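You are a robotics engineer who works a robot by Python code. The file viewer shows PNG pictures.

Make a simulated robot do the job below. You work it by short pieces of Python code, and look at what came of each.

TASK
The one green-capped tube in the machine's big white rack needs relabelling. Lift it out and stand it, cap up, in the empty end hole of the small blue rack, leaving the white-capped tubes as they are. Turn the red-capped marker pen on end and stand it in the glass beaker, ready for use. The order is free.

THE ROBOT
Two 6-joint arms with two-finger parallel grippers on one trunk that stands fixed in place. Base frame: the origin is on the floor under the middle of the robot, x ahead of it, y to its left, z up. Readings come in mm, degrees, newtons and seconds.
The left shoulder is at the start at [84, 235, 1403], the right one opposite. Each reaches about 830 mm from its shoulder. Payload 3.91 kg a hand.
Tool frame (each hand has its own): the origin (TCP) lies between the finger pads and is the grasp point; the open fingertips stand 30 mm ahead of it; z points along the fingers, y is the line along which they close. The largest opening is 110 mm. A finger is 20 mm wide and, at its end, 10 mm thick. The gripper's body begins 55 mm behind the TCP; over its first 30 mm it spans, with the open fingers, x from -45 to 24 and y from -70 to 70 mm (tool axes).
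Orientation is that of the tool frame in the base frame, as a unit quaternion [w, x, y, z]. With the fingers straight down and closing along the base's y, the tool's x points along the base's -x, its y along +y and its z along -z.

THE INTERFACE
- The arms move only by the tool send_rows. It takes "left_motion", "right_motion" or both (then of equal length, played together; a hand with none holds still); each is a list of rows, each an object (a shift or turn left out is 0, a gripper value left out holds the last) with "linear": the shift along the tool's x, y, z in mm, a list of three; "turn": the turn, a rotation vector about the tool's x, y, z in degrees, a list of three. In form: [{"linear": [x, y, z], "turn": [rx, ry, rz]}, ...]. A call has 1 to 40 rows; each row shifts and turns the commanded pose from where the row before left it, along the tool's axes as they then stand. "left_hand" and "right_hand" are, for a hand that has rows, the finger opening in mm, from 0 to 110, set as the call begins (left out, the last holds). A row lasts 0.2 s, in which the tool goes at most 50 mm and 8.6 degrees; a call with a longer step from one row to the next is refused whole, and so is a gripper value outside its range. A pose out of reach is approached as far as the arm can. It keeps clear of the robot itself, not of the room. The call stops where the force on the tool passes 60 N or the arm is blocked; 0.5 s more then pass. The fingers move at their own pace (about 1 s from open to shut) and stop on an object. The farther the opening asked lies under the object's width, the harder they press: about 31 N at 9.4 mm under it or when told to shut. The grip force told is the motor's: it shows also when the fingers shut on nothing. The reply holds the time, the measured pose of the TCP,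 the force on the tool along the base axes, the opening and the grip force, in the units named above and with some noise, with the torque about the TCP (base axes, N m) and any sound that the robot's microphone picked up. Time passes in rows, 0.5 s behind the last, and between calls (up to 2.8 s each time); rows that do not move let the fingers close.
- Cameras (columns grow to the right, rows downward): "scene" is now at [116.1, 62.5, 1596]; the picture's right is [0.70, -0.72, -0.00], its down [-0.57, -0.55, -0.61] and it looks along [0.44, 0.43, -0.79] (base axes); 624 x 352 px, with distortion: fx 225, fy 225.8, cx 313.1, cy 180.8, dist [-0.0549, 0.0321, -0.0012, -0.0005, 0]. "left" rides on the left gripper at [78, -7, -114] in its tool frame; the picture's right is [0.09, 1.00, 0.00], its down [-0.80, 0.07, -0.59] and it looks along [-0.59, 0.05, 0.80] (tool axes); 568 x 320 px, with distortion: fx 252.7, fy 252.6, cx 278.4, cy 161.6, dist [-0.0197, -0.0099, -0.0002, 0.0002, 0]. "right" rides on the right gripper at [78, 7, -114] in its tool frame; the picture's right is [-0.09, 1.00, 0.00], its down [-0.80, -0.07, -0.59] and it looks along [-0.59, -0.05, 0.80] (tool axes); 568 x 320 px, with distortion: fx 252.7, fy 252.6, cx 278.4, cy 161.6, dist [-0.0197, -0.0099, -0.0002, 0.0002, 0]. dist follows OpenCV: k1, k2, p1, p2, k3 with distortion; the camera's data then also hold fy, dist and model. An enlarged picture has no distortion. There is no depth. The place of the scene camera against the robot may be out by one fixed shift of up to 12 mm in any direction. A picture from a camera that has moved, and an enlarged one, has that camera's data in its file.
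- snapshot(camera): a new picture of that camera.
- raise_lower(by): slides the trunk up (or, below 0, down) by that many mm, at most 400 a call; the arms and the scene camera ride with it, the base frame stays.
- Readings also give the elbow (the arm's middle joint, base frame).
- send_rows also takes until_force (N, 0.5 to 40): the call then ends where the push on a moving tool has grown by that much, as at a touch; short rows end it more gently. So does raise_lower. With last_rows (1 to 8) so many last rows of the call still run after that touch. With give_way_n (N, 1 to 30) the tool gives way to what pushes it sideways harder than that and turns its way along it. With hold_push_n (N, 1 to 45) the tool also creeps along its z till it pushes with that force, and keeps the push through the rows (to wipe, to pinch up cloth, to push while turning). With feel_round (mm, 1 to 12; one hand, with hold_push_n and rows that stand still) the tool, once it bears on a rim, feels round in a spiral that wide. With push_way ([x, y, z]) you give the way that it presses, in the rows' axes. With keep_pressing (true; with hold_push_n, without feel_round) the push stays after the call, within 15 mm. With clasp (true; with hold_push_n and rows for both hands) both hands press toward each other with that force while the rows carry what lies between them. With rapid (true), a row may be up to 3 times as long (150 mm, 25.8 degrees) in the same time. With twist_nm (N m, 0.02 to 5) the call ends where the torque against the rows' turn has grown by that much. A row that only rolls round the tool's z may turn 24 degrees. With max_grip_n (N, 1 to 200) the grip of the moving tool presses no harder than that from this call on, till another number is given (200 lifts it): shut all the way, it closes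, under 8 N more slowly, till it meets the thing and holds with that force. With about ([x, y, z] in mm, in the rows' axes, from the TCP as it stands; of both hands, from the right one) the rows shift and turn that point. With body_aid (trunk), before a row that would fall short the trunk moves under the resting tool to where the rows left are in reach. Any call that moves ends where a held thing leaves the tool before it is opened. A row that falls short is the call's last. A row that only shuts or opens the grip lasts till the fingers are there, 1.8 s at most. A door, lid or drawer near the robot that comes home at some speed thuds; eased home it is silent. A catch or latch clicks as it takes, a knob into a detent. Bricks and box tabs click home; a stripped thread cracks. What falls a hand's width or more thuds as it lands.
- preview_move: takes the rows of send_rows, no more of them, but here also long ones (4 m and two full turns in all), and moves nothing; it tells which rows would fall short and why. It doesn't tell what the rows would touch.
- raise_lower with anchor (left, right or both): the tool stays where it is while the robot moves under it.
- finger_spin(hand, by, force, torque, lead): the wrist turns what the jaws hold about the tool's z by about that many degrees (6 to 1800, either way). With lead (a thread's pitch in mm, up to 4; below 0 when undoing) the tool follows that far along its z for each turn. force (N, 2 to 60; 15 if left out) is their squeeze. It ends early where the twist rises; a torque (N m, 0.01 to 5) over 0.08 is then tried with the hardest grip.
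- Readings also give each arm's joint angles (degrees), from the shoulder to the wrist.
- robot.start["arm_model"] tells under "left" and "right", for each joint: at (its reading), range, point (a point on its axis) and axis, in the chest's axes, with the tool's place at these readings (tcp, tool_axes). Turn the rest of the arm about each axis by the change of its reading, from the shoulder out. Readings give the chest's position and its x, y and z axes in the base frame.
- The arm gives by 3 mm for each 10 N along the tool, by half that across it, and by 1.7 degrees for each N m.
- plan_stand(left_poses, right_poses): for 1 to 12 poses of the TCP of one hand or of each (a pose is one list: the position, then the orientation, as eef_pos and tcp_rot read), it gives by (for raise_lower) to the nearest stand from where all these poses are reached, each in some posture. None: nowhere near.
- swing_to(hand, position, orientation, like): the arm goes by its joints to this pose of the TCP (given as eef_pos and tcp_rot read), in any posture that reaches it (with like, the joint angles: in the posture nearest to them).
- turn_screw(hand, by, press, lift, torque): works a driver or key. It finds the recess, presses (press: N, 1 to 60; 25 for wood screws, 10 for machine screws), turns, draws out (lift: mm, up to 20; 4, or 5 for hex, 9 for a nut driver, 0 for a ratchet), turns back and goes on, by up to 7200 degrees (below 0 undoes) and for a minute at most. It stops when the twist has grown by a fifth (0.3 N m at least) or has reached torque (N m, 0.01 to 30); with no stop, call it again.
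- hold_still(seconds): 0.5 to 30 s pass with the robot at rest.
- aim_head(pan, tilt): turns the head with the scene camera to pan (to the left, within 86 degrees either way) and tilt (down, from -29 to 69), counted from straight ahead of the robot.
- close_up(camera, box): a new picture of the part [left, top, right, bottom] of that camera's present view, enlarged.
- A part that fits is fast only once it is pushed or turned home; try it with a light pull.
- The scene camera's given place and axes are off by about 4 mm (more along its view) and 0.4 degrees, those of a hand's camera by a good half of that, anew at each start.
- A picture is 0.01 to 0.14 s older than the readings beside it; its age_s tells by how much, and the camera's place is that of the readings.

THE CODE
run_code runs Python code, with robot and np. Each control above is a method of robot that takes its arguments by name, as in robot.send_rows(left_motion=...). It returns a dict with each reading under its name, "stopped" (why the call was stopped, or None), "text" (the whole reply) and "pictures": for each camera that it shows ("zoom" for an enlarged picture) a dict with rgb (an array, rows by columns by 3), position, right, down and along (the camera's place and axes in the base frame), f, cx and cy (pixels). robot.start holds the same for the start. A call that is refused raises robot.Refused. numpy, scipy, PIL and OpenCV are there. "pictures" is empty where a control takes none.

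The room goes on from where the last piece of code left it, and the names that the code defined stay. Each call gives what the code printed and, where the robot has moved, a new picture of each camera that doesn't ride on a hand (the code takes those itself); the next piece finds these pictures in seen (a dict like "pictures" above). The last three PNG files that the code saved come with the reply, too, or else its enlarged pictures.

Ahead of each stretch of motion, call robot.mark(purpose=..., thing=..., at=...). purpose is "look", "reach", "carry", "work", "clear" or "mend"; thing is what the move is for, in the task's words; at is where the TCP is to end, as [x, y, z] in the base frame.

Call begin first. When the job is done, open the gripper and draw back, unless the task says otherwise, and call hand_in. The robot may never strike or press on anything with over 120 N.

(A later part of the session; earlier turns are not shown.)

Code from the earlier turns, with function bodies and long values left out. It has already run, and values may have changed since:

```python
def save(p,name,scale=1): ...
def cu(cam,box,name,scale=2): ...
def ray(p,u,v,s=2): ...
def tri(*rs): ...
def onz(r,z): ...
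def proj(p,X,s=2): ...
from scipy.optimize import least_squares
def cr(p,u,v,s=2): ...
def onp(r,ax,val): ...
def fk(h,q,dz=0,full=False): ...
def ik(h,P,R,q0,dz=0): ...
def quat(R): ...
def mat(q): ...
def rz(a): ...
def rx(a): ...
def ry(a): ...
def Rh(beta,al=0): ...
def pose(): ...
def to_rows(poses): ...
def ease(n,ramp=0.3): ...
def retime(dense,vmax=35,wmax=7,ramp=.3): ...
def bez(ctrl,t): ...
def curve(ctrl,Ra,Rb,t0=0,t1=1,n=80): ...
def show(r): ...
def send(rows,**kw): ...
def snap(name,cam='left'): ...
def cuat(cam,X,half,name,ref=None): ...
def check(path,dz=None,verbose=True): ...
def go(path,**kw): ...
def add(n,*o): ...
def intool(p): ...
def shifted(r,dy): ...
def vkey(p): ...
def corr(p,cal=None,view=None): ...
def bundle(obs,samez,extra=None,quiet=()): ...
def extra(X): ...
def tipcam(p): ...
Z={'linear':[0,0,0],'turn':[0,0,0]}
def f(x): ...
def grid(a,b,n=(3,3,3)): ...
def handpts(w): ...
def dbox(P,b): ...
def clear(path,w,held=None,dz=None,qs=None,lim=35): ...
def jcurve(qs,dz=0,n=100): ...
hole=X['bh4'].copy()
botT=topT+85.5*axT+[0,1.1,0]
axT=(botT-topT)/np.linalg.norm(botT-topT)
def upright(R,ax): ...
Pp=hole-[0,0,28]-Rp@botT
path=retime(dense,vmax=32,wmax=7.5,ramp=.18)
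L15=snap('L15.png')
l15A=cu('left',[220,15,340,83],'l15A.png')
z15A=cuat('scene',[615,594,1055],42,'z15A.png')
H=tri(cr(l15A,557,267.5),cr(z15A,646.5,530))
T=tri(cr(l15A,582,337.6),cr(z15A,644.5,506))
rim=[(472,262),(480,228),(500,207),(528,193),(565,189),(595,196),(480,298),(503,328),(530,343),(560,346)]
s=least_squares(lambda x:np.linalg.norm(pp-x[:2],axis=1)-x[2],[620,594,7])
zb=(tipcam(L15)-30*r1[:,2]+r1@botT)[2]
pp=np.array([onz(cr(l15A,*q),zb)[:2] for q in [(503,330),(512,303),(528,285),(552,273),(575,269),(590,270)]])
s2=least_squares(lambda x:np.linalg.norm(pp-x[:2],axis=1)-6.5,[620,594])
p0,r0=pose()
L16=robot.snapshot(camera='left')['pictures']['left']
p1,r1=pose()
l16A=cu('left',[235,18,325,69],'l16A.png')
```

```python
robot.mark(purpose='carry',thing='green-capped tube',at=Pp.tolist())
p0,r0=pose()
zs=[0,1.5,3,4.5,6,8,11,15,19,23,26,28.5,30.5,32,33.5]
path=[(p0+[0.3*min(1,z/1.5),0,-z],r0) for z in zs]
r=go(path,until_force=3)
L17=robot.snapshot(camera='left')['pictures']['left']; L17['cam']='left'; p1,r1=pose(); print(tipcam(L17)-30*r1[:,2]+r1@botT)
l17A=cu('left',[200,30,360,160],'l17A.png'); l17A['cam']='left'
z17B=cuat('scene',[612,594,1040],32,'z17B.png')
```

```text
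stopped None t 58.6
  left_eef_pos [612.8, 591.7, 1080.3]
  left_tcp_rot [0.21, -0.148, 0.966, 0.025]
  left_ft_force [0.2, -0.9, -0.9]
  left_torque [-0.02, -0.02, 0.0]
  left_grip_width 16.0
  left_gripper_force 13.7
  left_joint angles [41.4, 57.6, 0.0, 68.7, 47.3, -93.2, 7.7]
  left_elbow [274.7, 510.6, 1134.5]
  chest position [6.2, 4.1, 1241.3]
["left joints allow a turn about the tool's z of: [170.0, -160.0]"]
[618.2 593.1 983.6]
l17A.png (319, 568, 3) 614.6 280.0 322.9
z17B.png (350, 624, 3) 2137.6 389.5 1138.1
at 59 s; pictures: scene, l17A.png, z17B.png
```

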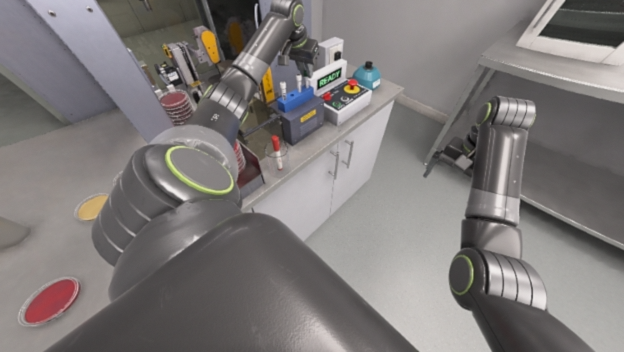

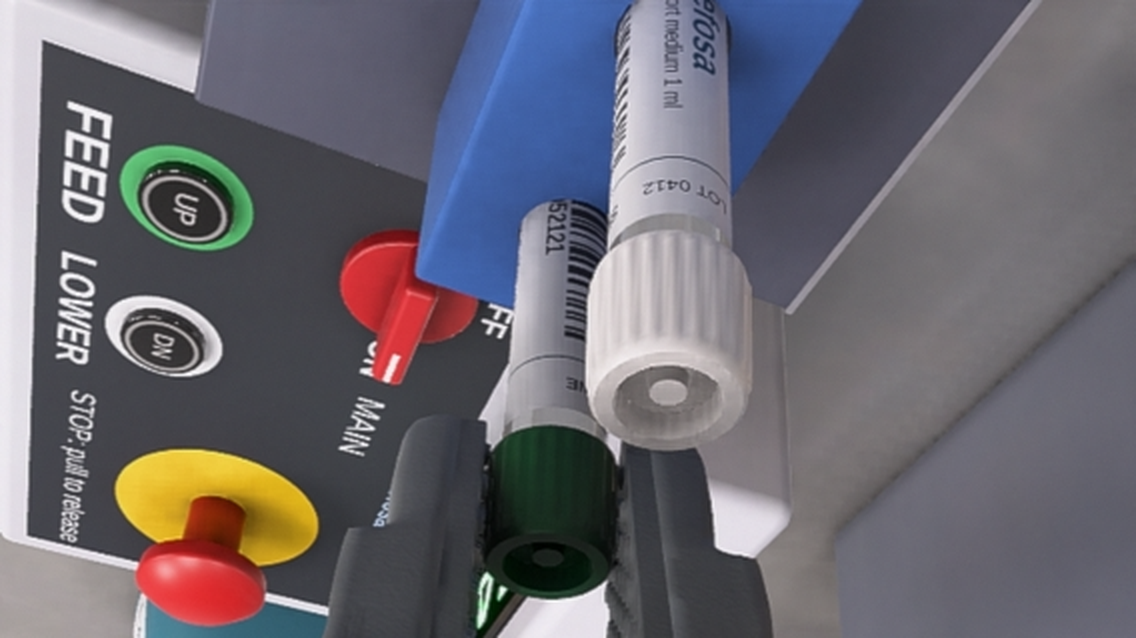

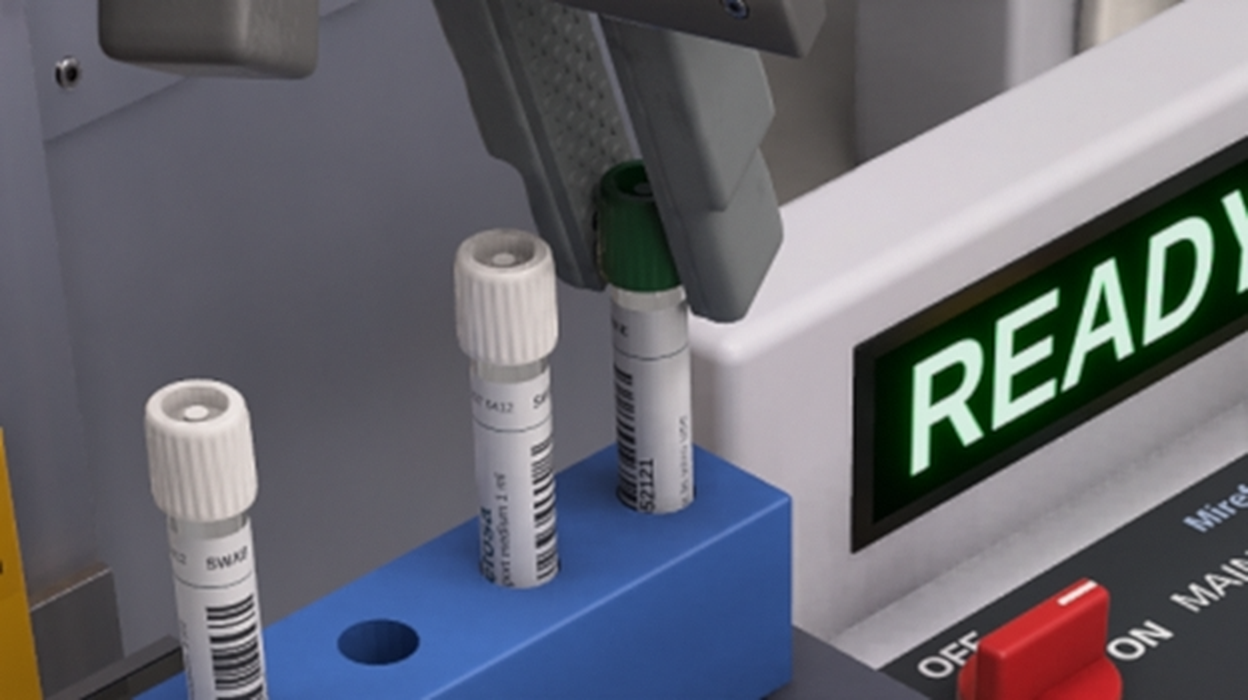

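```python
p0,r0=pose(); Pe=p0+[-25,-35,105]
robot.mark(purpose='clear',thing='green-capped tube',at=Pe.tolist())
path=retime(curve([p0,p0+[-3,0,65],Pe],r0,r0),vmax=25)
pv=robot.preview_move(left_motion=to_rows(path))['text']; print(pv)
if pv.startswith('every'):
    r=send([Z],left_hand=36)
    if r['left_grip_width']>30: r=go(path)
zE1=cuat('scene',[590,594,1030],45,'zE1.png')
zE2=cuat('scene',[384,486,925],50,'zE2.png')
zE3=cu('scene',[150,50,390,185],'zE3.png')
```

```text
every row is in reach
stopped None t 59.3
  left_eef_pos [613.3, 591.5, 1080.6]
  left_tcp_rot [0.21, -0.148, 0.966, 0.024]
  left_ft_force [0.2, 0.6, -0.1]
  left_torque [-0.02, -0.02, 0.01]
  left_grip_width 36.0
  left_gripper_force 0.0
  left_joint angles [41.5, 57.5, 0.0, 68.5, 47.2, -93.3, 7.6]
  left_elbow [275.5, 507.9, 1133.8]
  chest position [6.3, 4.1, 1241.3]
["left joints allow a turn about the tool's z of: [170.0, -160.0]"]
stopped None t 61.2
  left_eef_pos [589.0, 555.1, 1184.0]
  left_tcp_rot [0.21, -0.148, 0.966, 0.024]
  left_ft_force [-0.3, -0.4, 0.0]
  left_torque [0.01, -0.02, -0.01]
  left_grip_width 36.0
  left_gripper_force 0.2
  left_joint angles [48.8, 62.0, 0.0, 78.5, 51.5, -107.9, 15.1]
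  left_elbow [282.9, 519.9, 1171.9]
  chest position [6.4, 4.0, 1241.3]
["left joints allow a turn about the tool's z of: [180.0, -150.0]"]
zE1.png (350, 624, 3) 1538.9 402.7 834.5
zE2.png (350, 624, 3) 1393.1 537.8 335.3
zE3.png (350, 624, 3) 573.4 424.3 338.7
at 61 s; pictures: scene, zE1.png, zE2.png, zE3.png
```

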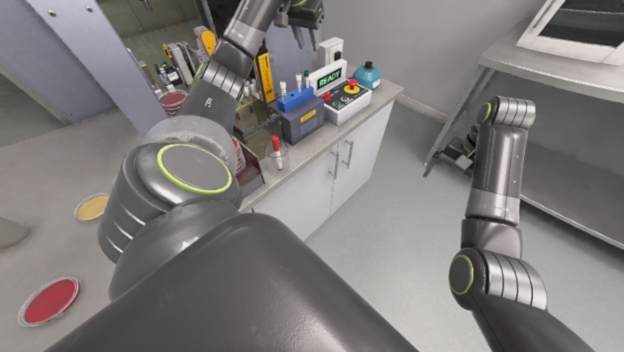

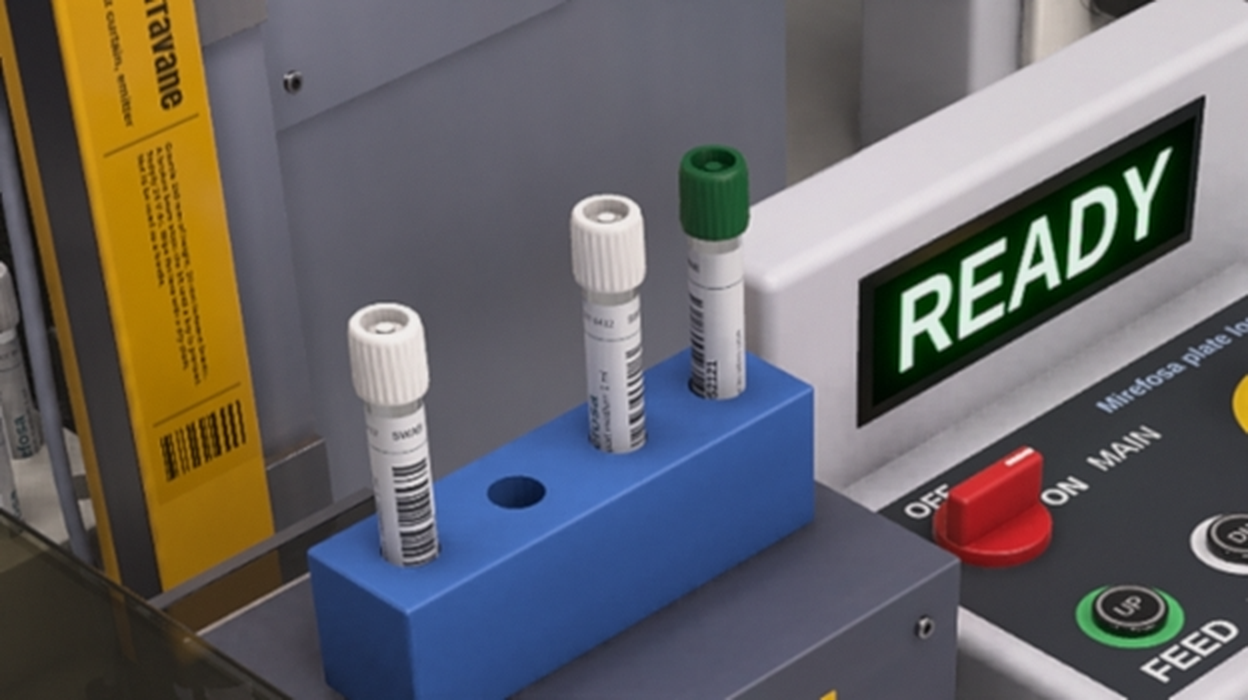

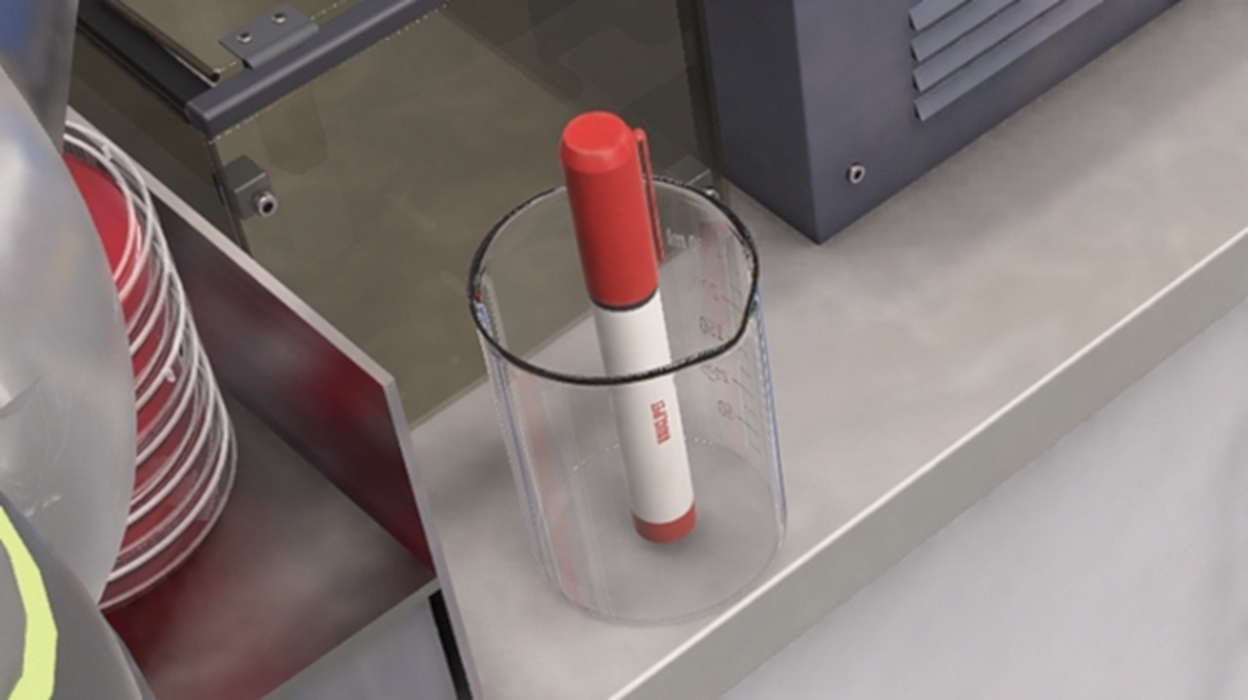

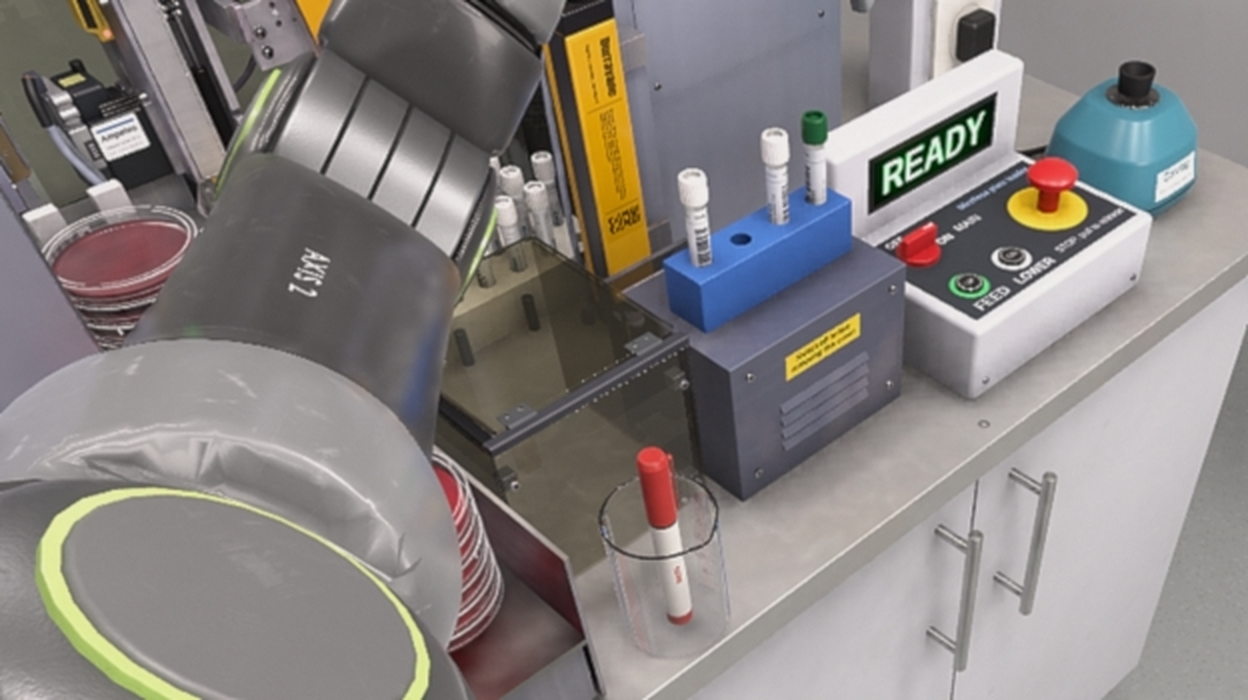

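Request:
hand_in()

```text
Handed in.
```

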